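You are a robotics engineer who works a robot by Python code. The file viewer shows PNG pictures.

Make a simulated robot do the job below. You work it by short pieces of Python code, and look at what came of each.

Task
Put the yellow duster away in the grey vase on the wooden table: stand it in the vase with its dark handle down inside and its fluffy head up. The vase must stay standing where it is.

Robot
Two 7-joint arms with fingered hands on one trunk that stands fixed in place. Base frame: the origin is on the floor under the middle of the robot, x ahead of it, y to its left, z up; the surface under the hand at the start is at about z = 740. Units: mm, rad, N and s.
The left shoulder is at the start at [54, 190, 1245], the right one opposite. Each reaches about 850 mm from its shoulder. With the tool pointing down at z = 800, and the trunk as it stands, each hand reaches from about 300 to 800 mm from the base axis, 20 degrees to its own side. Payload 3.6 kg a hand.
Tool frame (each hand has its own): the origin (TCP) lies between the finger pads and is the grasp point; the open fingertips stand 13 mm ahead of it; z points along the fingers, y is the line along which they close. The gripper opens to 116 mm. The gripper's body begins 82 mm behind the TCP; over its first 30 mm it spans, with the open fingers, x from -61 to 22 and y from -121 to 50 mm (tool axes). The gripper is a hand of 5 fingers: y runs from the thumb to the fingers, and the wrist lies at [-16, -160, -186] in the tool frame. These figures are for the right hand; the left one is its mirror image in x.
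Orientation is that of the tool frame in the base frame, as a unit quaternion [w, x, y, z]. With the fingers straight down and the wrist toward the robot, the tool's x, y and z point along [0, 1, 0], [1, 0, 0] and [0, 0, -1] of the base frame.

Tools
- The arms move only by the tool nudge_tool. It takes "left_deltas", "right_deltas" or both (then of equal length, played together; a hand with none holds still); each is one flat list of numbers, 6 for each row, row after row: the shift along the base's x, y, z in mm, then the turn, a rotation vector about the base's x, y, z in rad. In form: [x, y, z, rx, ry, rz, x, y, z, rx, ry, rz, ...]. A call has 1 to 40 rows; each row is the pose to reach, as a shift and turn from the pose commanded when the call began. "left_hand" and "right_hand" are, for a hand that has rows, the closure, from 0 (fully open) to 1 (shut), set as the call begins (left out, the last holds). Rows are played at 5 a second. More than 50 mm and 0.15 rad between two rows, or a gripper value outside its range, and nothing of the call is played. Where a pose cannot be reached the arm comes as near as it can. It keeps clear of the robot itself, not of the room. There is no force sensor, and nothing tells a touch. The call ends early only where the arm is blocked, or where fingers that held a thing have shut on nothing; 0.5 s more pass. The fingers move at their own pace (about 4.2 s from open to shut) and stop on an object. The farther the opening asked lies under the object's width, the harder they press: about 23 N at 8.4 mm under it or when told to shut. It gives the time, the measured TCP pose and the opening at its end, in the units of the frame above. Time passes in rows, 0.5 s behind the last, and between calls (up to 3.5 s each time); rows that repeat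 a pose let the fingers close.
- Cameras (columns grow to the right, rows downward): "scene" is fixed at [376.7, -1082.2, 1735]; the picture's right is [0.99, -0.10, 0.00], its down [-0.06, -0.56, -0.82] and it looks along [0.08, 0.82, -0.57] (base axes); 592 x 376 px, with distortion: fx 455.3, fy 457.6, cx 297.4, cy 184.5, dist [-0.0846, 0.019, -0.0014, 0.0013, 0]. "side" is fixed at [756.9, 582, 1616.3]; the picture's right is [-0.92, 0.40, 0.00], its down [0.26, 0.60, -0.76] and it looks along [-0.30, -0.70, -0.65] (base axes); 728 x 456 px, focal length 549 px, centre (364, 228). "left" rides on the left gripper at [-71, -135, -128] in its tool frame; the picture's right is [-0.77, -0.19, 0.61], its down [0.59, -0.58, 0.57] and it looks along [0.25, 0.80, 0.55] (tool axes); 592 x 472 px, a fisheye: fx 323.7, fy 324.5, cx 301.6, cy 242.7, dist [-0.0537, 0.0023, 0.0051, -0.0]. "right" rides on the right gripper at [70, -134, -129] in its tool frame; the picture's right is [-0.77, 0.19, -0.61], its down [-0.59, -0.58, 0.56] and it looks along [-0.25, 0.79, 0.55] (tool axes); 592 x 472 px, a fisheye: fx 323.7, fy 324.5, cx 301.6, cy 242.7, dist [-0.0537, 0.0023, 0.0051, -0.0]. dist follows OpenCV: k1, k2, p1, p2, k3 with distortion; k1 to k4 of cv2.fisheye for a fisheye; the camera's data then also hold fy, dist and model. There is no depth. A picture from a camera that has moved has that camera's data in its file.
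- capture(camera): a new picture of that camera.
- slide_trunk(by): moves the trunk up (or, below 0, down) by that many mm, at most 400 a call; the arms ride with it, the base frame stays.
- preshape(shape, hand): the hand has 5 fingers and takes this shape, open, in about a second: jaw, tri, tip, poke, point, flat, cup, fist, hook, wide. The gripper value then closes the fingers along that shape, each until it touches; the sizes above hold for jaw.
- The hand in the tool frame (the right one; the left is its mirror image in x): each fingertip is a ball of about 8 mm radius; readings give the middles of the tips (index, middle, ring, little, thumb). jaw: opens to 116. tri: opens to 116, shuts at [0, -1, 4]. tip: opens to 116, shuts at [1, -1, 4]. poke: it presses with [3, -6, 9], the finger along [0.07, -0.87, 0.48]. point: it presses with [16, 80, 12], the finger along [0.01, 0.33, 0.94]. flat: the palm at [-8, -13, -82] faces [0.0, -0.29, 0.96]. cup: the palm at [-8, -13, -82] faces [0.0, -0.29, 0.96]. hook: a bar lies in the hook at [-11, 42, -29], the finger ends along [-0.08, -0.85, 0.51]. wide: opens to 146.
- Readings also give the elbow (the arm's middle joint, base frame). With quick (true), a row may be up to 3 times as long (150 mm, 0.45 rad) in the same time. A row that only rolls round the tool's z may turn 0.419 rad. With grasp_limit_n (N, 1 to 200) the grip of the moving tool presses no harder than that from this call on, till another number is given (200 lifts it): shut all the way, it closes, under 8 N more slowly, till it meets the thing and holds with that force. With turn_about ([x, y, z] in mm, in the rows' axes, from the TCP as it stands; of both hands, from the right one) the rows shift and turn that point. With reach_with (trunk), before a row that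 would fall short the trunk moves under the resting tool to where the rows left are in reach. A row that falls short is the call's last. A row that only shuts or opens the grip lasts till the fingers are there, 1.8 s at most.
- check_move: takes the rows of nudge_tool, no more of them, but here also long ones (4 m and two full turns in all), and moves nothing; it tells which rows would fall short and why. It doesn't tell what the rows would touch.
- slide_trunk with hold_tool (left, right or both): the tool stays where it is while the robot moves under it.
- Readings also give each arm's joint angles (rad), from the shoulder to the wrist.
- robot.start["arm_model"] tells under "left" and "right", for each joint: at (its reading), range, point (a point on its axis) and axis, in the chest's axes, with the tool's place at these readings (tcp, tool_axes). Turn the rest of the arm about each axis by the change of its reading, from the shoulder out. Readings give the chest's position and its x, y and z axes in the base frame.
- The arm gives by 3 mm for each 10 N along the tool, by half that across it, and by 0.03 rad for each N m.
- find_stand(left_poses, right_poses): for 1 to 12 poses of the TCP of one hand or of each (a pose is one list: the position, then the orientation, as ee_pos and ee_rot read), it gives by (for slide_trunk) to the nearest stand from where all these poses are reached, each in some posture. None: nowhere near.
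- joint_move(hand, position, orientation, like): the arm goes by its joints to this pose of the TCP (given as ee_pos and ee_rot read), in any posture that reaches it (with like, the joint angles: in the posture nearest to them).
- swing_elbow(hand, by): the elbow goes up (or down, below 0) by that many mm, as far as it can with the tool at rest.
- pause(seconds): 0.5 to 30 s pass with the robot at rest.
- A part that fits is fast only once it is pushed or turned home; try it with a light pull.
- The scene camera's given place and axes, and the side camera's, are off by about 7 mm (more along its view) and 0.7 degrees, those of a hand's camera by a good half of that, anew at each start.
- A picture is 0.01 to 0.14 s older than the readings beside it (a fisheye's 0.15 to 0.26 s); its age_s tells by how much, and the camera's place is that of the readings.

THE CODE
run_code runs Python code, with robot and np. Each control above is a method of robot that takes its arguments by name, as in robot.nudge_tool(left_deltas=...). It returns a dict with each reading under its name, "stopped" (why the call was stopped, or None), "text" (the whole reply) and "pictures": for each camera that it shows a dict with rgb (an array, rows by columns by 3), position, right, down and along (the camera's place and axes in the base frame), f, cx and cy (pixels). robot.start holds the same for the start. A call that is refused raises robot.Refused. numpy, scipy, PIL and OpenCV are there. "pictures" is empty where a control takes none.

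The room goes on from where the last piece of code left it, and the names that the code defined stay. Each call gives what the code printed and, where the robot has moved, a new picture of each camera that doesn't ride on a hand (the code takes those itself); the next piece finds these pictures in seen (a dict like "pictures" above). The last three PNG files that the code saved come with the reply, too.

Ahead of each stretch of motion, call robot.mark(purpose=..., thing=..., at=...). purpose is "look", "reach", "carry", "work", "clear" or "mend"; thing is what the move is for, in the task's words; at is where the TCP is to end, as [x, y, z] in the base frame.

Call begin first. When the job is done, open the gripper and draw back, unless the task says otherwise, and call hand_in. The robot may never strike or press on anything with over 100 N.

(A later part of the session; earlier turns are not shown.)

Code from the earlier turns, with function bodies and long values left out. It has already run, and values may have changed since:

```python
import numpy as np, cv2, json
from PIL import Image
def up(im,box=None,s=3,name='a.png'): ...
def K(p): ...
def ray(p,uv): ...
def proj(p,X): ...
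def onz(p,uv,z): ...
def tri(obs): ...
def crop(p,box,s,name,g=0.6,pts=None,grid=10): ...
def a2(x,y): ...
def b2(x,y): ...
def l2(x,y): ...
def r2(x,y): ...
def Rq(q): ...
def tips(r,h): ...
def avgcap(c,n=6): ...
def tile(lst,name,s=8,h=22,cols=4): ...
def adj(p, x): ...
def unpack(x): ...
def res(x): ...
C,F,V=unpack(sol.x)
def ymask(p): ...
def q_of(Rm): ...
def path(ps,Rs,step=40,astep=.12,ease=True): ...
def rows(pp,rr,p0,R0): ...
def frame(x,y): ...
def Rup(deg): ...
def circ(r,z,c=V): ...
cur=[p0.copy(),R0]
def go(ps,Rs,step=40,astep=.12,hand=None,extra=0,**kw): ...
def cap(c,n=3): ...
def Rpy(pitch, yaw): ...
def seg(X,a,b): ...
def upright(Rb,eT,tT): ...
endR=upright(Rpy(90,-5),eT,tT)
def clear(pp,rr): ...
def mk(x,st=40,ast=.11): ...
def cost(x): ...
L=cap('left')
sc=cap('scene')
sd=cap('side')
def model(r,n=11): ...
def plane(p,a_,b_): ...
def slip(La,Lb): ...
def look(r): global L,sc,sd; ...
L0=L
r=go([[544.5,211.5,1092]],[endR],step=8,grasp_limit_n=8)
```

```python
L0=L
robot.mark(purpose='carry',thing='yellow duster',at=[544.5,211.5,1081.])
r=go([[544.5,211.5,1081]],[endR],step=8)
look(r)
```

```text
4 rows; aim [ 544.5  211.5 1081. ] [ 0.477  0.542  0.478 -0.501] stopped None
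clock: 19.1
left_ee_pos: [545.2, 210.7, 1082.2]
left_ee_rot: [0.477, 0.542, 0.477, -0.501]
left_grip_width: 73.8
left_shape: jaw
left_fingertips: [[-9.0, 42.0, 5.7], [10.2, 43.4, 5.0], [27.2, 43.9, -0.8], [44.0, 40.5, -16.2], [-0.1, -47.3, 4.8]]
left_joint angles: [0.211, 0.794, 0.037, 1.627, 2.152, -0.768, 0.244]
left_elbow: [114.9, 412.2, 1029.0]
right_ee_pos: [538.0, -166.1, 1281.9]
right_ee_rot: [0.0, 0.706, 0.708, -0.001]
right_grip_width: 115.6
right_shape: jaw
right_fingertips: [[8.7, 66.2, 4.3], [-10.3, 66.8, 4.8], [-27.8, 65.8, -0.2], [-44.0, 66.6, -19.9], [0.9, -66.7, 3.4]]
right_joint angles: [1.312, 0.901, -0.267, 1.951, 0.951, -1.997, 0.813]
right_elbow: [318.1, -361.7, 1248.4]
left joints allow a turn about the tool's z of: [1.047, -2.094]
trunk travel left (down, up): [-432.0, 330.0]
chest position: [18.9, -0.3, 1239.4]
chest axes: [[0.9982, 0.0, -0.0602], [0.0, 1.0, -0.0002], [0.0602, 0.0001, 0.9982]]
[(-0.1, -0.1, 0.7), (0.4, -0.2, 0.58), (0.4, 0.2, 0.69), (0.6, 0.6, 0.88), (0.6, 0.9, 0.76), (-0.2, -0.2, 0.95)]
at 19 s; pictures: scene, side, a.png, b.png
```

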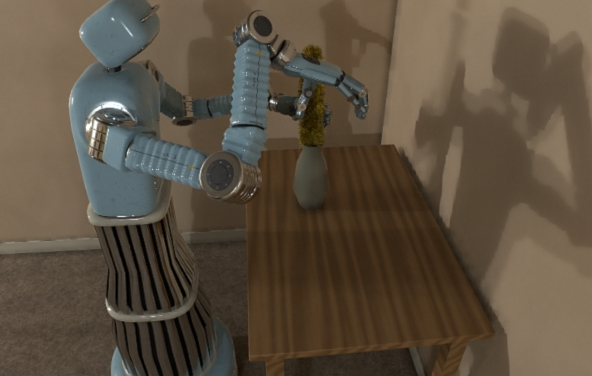

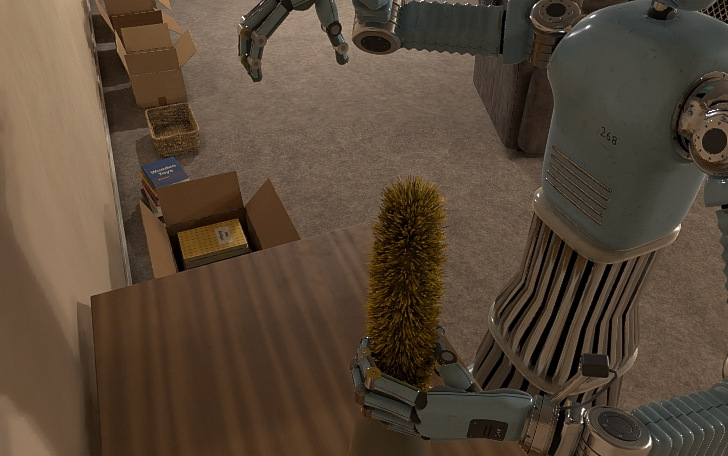

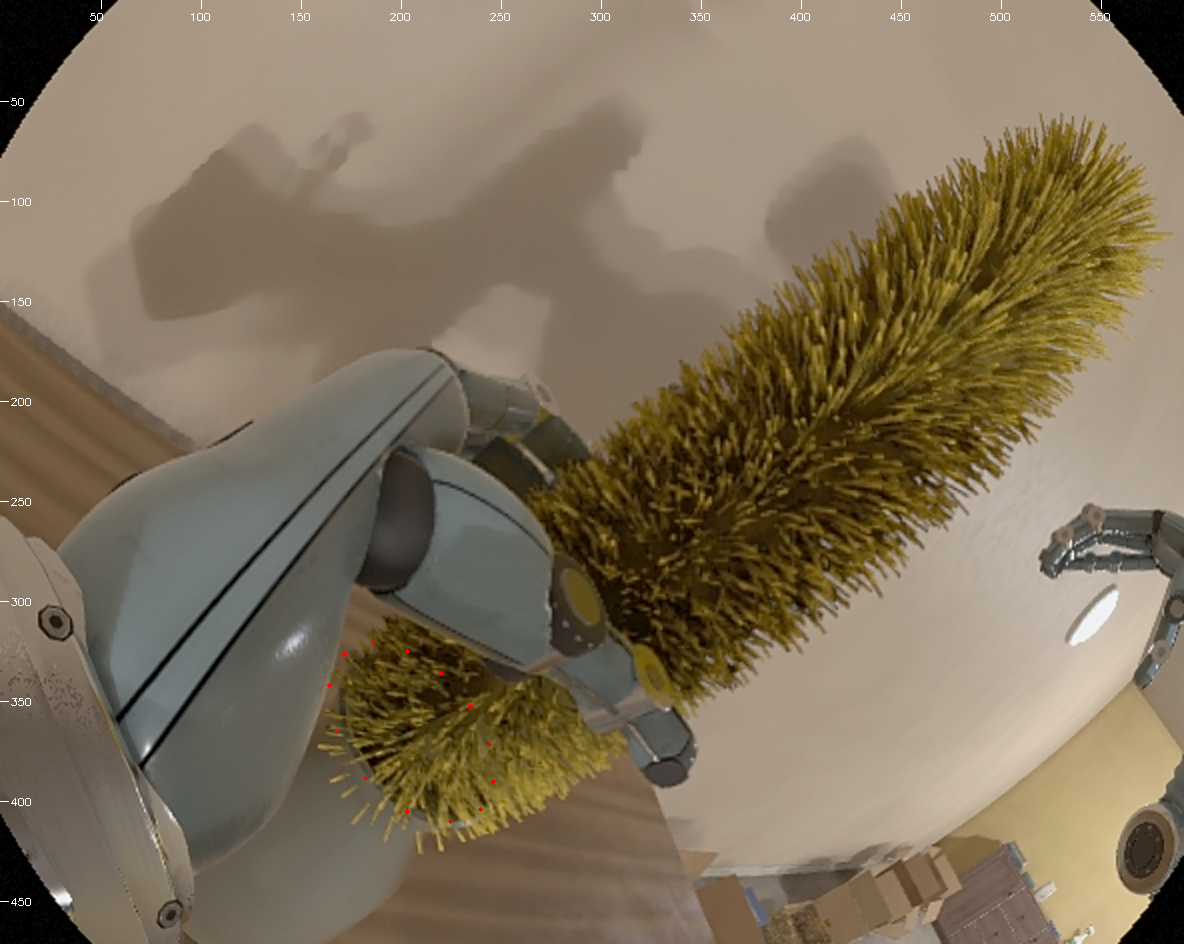

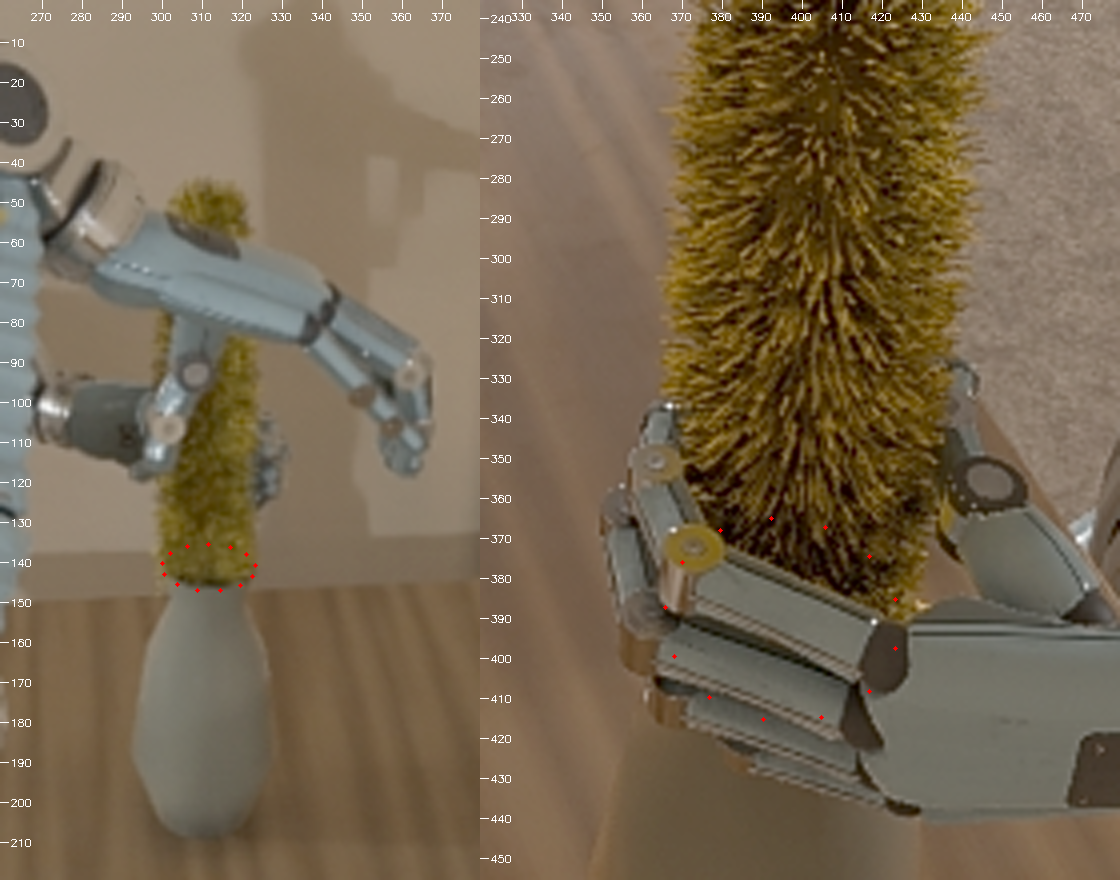

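```python
L0=L
robot.mark(purpose='carry',thing='yellow duster',at=[544.5,211.5,1057.])
r=go([[544.5,211.5,1057]],[endR],step=8)
look(r)
```

```text
6 rows; aim [ 544.5  211.5 1057. ] [ 0.477  0.542  0.478 -0.501] stopped None
clock: 20.8
left_ee_pos: [545.1, 210.4, 1056.7]
left_ee_rot: [0.476, 0.542, 0.477, -0.502]
left_grip_width: 73.8
left_shape: jaw
left_fingertips: [[-9.0, 42.0, 5.7], [10.2, 43.4, 5.0], [27.2, 43.9, -0.8], [44.0, 40.5, -16.2], [-0.1, -47.3, 4.8]]
left_joint angles: [0.204, 0.745, 0.038, 1.574, 2.152, -0.801, 0.175]
left_elbow: [114.5, 400.6, 1017.4]
right_ee_pos: [537.9, -166.1, 1281.9]
right_ee_rot: [0.0, 0.706, 0.708, 0.0]
right_grip_width: 115.6
right_shape: jaw
right_fingertips: [[8.7, 66.2, 4.3], [-10.3, 66.8, 4.8], [-27.8, 65.8, -0.2], [-44.0, 66.6, -19.9], [0.9, -66.7, 3.4]]
right_joint angles: [1.312, 0.901, -0.267, 1.951, 0.951, -1.997, 0.813]
right_elbow: [318.1, -361.7, 1248.4]
left joints allow a turn about the tool's z of: [1.047, -2.094]
trunk travel left (down, up): [-432.0, 330.0]
chest position: [18.9, -0.3, 1239.4]
chest axes: [[0.9982, 0.0, -0.0602], [0.0, 1.0, -0.0001], [0.0602, 0.0001, 0.9982]]
[(-0.1, 0.1, 0.86), (0.1, -0.1, 0.9), (-0.1, 0.1, 0.89), (0.1, -0.1, 0.94), (0.1, -0.1, 0.89), (0.1, -0.1, 0.93)]
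at 21 s; pictures: scene, side, a.png, b.png
```

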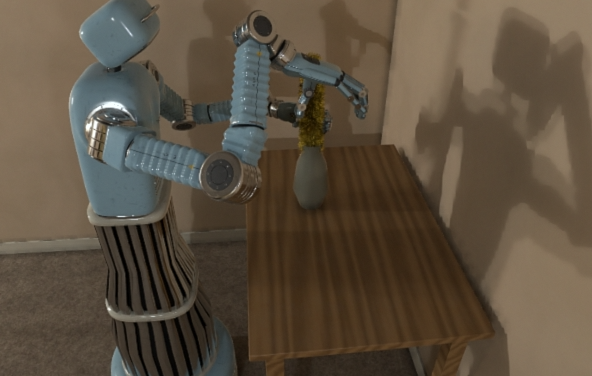

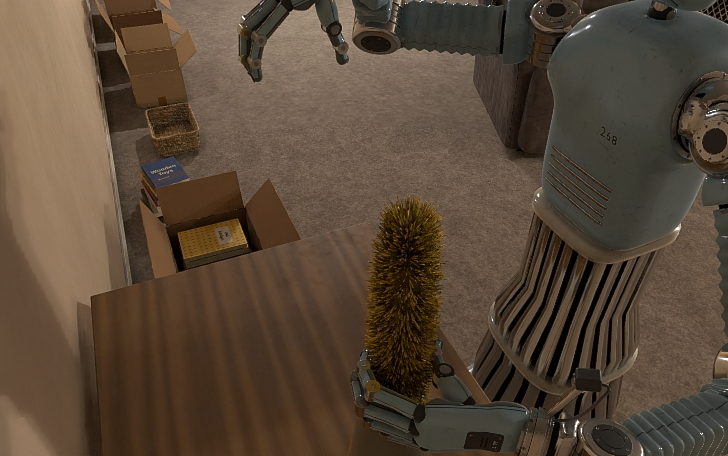

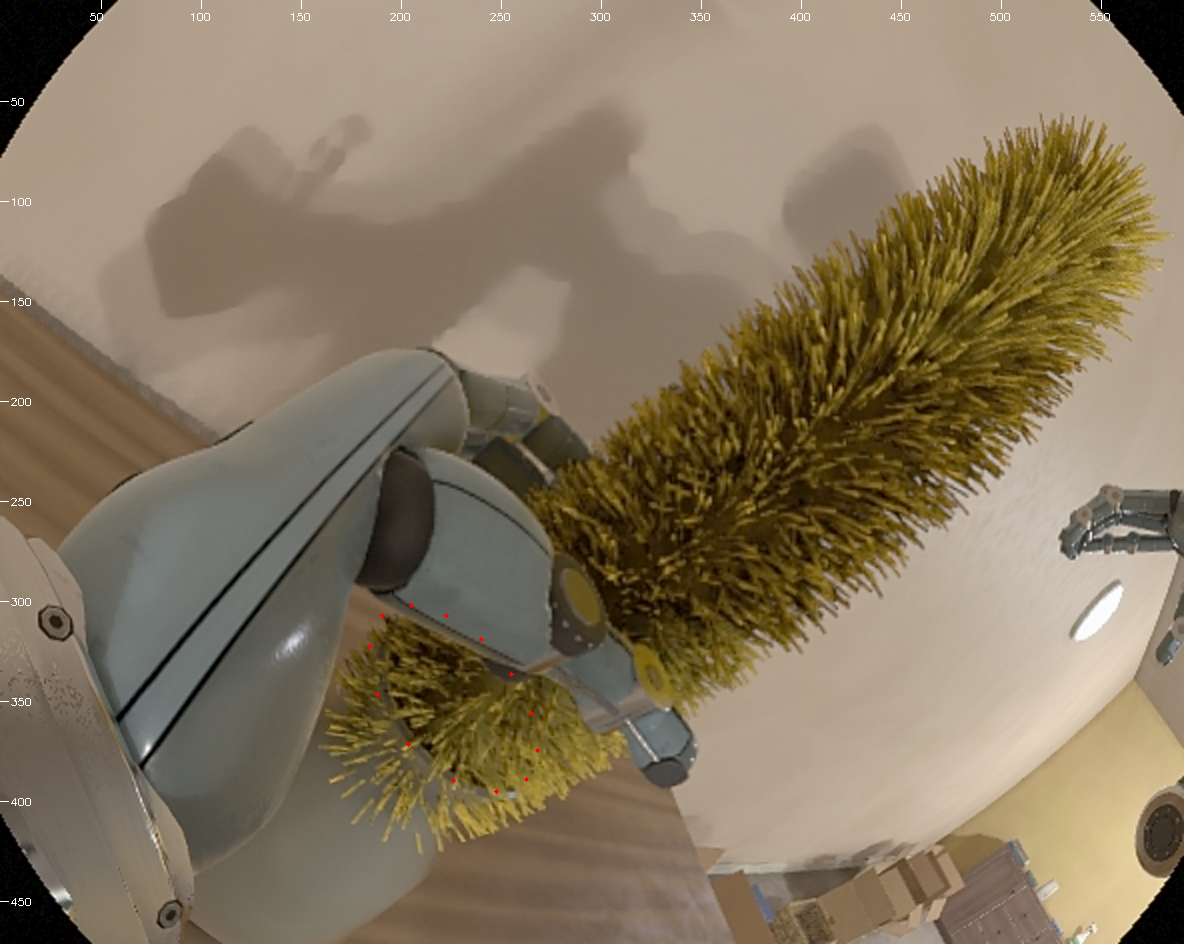

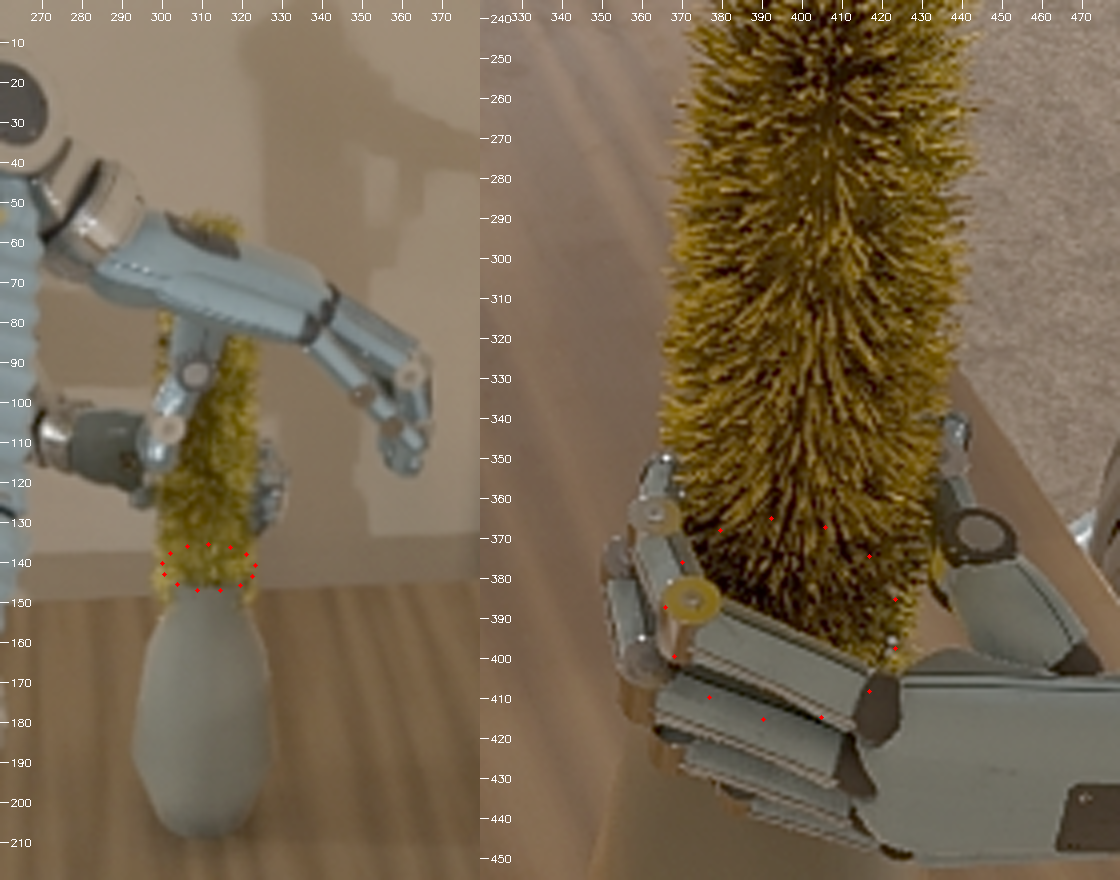

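```python
L0=L
robot.mark(purpose='carry',thing='yellow duster',at=[544.5,211.5,1048.])
r=go([[544.5,211.5,1048]],[endR],step=12)
robot.mark(purpose='clear',thing='yellow duster',at=[544.5,211.5,1048.])
r=robot.nudge_tool(left_deltas=[0,0,0,0,0,0],left_hand=0.0);print(r['text'][:400])
look(r)
```

```text
3 rows; aim [ 544.5  211.5 1048. ] [ 0.477  0.542  0.478 -0.501] stopped None
clock: 21.7
left_ee_pos: [545.4, 210.6, 1047.5]
left_ee_rot: [0.478, 0.542, 0.476, -0.502]
left_grip_width: 73.8
left_shape: jaw
left_fingertips: [[-9.0, 42.0, 5.7], [10.2, 43.4, 5.0], [27.2, 43.9, -0.8], [44.0, 40.5, -16.2], [-0.1, -47.3, 4.8]]
left_joint angles: [0.206, 0.728, 0.038, 1.552, 2.154, -0.815, 0.147]
left_elbow: [114.7, 398.5, 1012.4]
right_ee_pos: [538.0, -166.1, 1281.9]
right_ee_rot: [0.0, 0.706, 0.708, -0.001]
right_grip_width: 115.6
right_shape: jaw
right_fingertips: [[8.7, 66.2, 4.3], [-10.3, 66.8, 4.8], [-27.8, 65.8, -0.2], [-44.0, 66.6, -19.9], [0.9, -66.7, 3.4]]
right_joint angles: [1.312, 0.901, -0.267, 1.951, 0.951, -1.997, 0.813]
right_elbow: [318.1, -361.7, 1248.4]
left joints allow a turn about the tool's z of: [0.873, -2.094]
trunk travel left (down, up): [-432.0, 330.0]
chest position: [19.0, -0.4, 1239.4]
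chest axes: [[0.9982, -0.0001, -0.0603], [0.0, 1.0, -0.0001], [0.0603, 0.0001, 0.9982]]
clock: 23.4
left_ee_pos: [545.3, 210.6, 1047.8]
left_ee_rot: [0.476, 0.541, 0.478, -0.502]
left_grip_width: 116.0
left_shape: jaw
left_fingertips: [[-8.9, 66.2, 4.9], [9.9, 65.6, 3.9], [27.4, 66.0, 0.1], [43.8, 67.3, -18.9], [0.0, -66.2, 4.2]]
left_joint angles: [0.204, 0.73, 0.038, 1.553, 2.154, -0.813, 0.148]
left_elbow: [115.3, 398.1, 1013.6]
right_ee_pos: [537.9, -166.1, 1281.9]
right_ee_rot: 
[(-3.4, 1.9, 0.4), (-7.3, 6.4, 0.39), (-6.3, 6.8, 0.63), (-3.7, 4.8, 0.85), (-0.8, 2.8, 0.72), (5.6, -9.3, 0.66)]
at 23 s; pictures: scene, side, a.png, b.png
```

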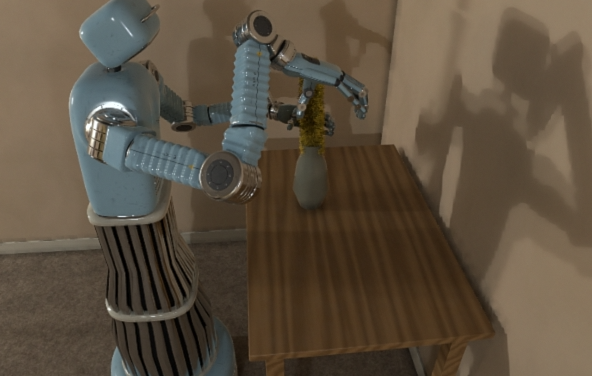

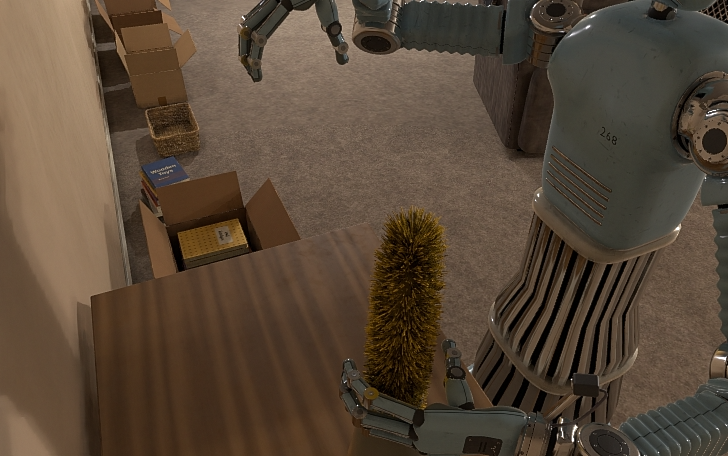

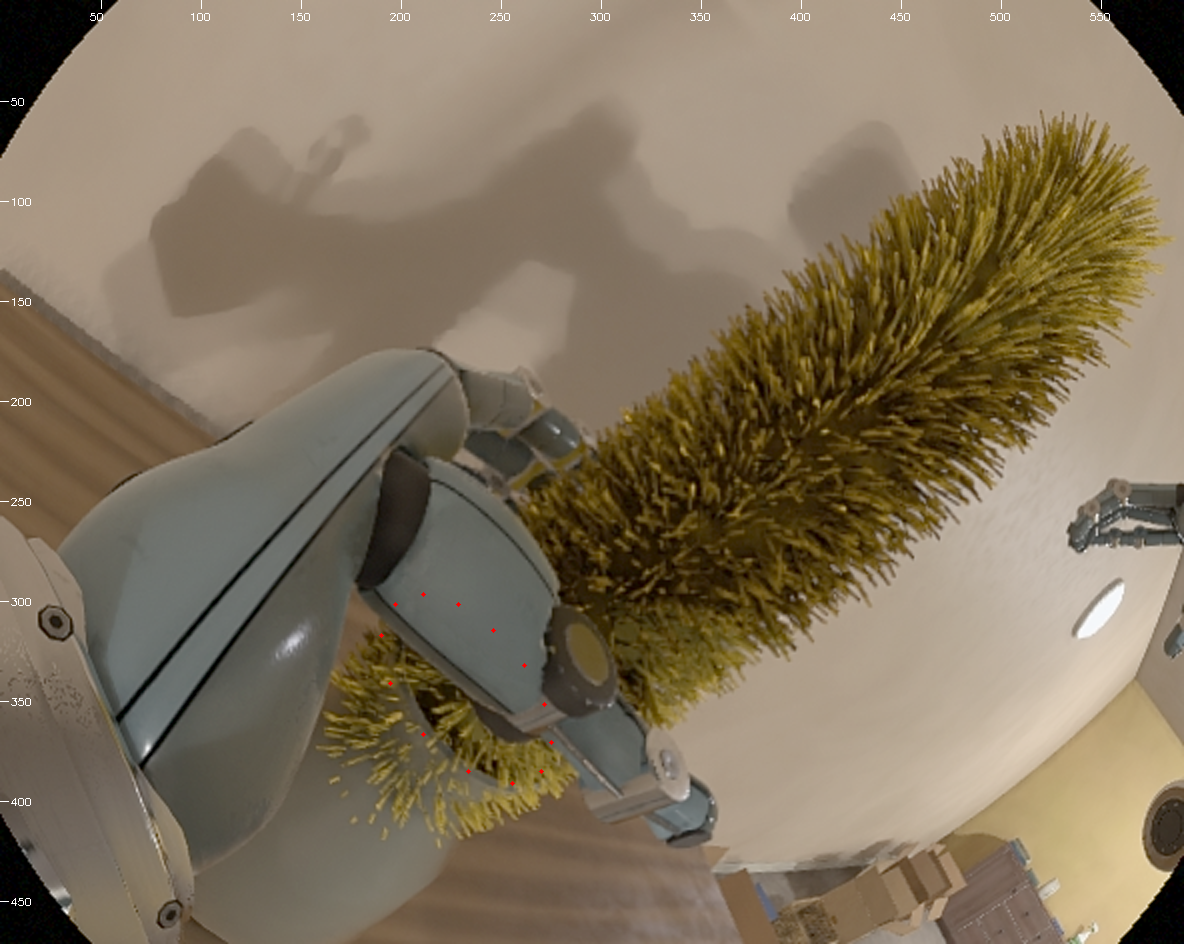

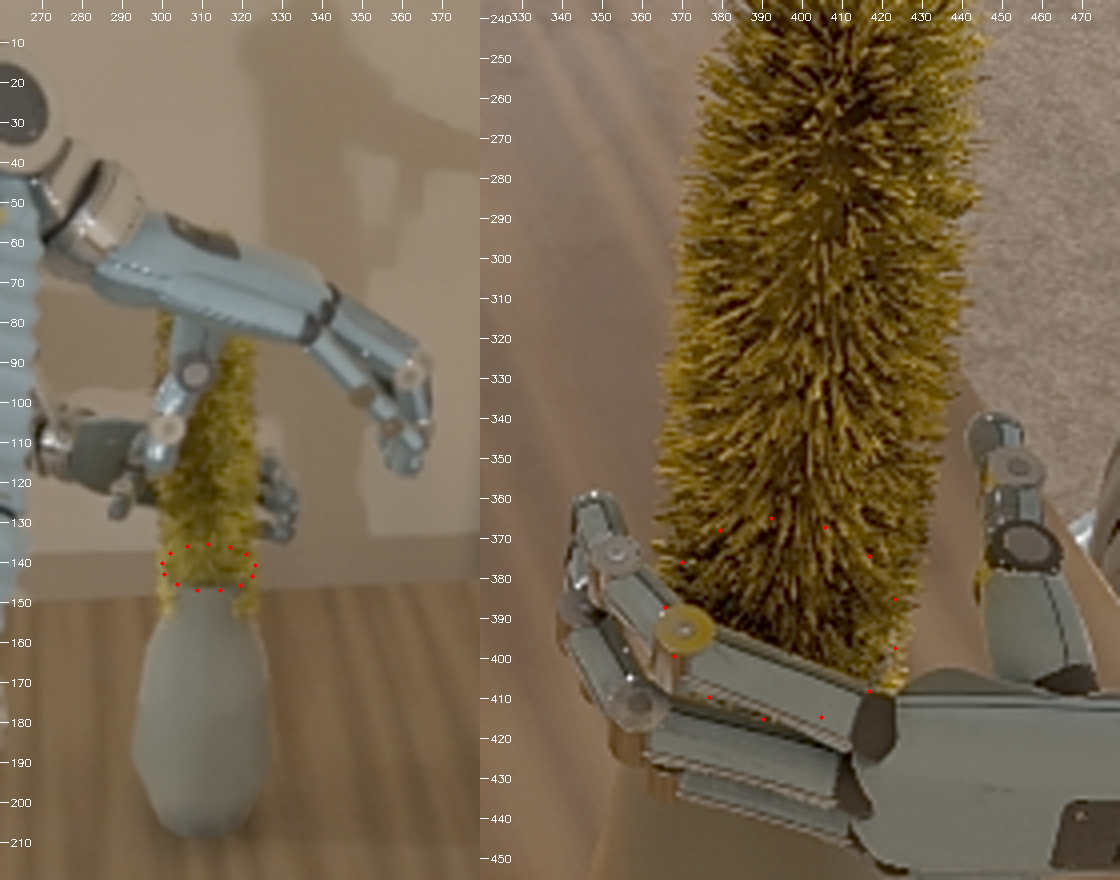

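```python
out=cur[0]+[-20,175,60]
robot.mark(purpose='clear',thing='yellow duster',at=[float(v) for v in out])
r=go([cur[0]+[8,85,20],out],[endR,endR],step=32)
sc=cap('scene');sd=cap('side');L=cap('left')
Image.fromarray(np.hstack([crop(C['scene'],(270,50,360,220),5,None),crop(sc,(270,50,360,220),5,None)])).save('a.png')
Image.fromarray(np.hstack([crop(C['side'],(330,196,470,456),3.5,None),crop(sd,(330,196,470,456),3.5,None)])).save('b.png')
crop(L,(0,0,592,472),2,'c.png',pts=proj(L,circ(V[3],V[2])[::3]),grid=50)
```

```text
9 rows; aim [ 524.5  386.5 1108. ] [ 0.477  0.542  0.478 -0.501] stopped None
clock: 25.6
left_ee_pos: [524.7, 385.7, 1108.3]
left_ee_rot: [0.476, 0.541, 0.478, -0.502]
left_grip_width: 116.0
left_shape: jaw
left_fingertips: [[-8.9, 66.2, 4.9], [9.9, 65.6, 3.9], [27.4, 66.0, 0.1], [43.8, 67.3, -18.9], [0.0, -66.2, 4.2]]
left_joint angles: [0.281, 0.958, 0.26, 1.127, 2.346, -1.251, 0.079]
left_elbow: [127.8, 446.5, 1075.6]
right_ee_pos: [537.9, -166.0, 1281.8]
right_ee_rot: [0.0, 0.706, 0.708, -0.001]
right_grip_width: 115.6
right_shape: jaw
right_fingertips: [[8.7, 66.2, 4.3], [-10.3, 66.8, 4.8], [-27.8, 65.8, -0.2], [-44.0, 66.6, -19.9], [0.9, -66.7, 3.4]]
right_joint angles: [1.312, 0.901, -0.265, 1.951, 0.951, -1.997, 0.813]
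right_elbow: [318.1, -361.7, 1248.4]
left joints allow a turn about the tool's z of: [0.698, -1.571]
trunk travel left (down, up): [-432.0, 330.0]
chest position: [19.0, -0.3, 1239.1]
chest axes: [[0.9982, 0.0001, -0.0604], [-0.0001, 1.0, -0.0002], [0.0604, 0.0002, 0.9982]]
at 26 s; pictures: scene, side, a.png, b.png, c.png
```

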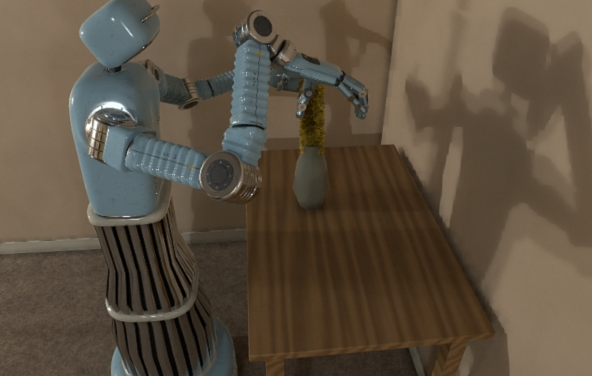

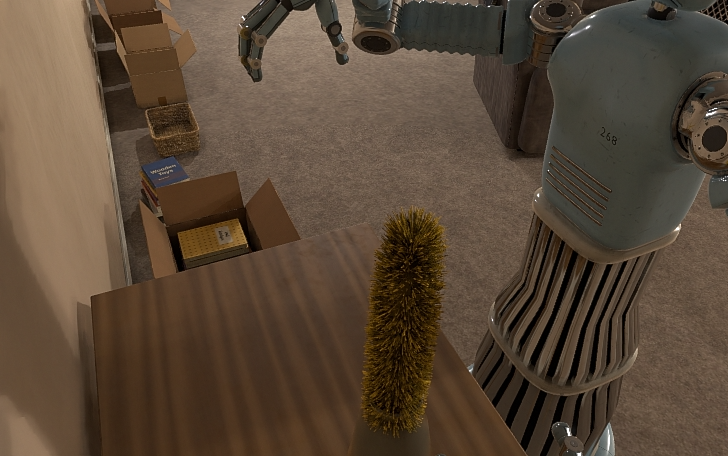

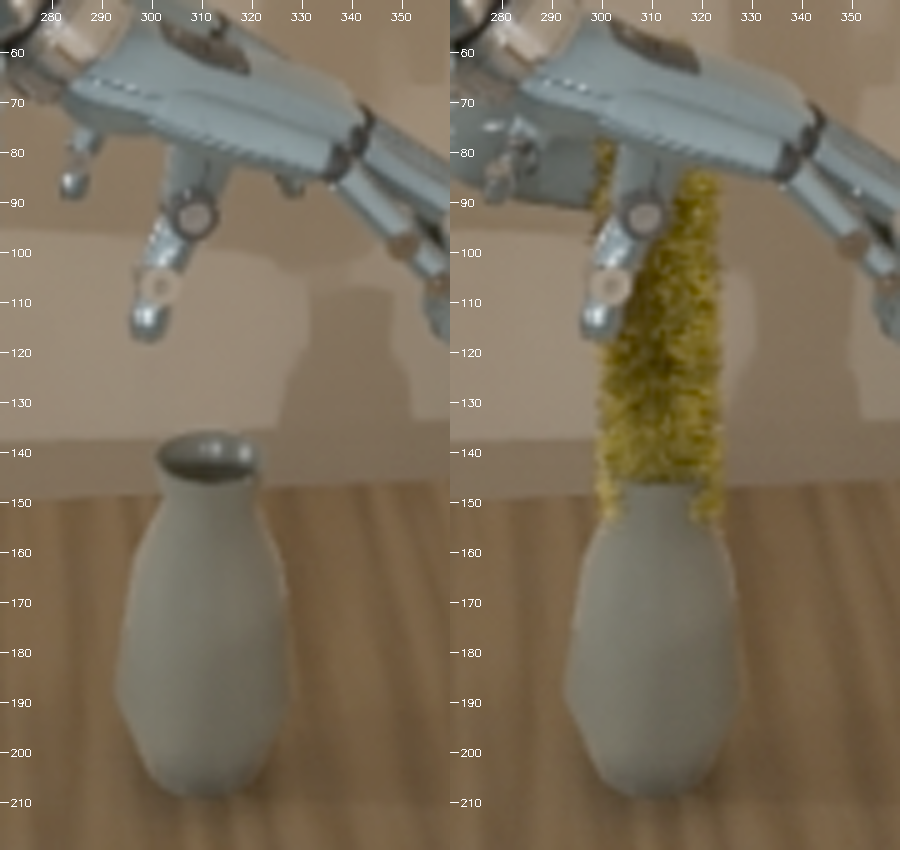

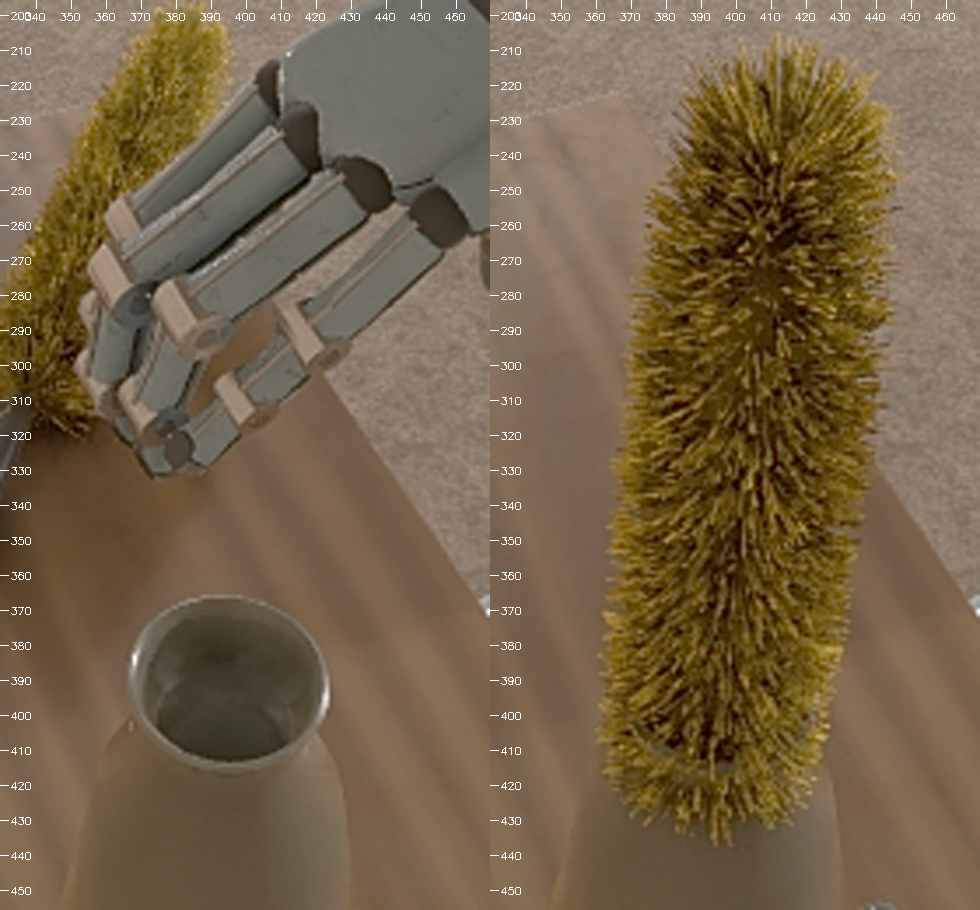

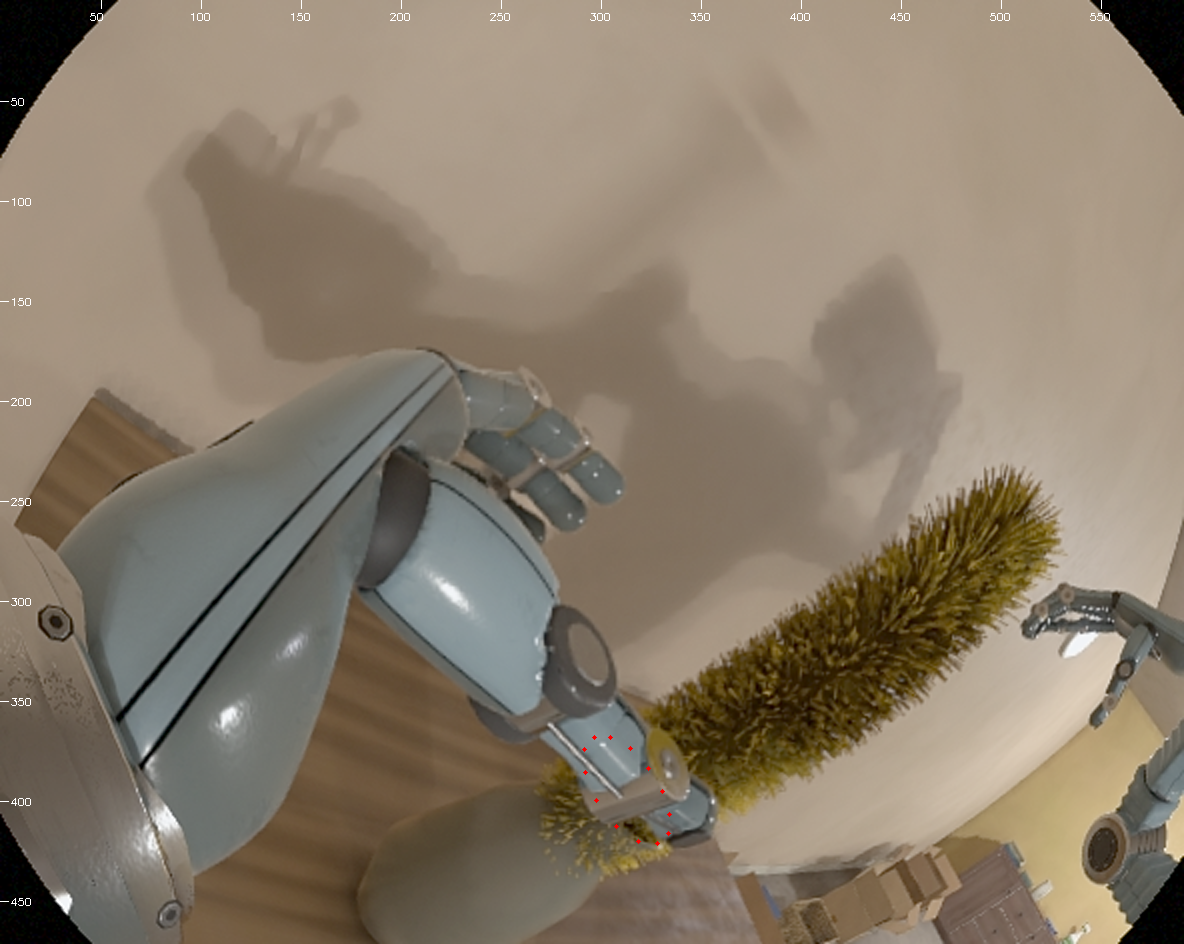

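Request:
hand_in()

```text
Handed in.
```

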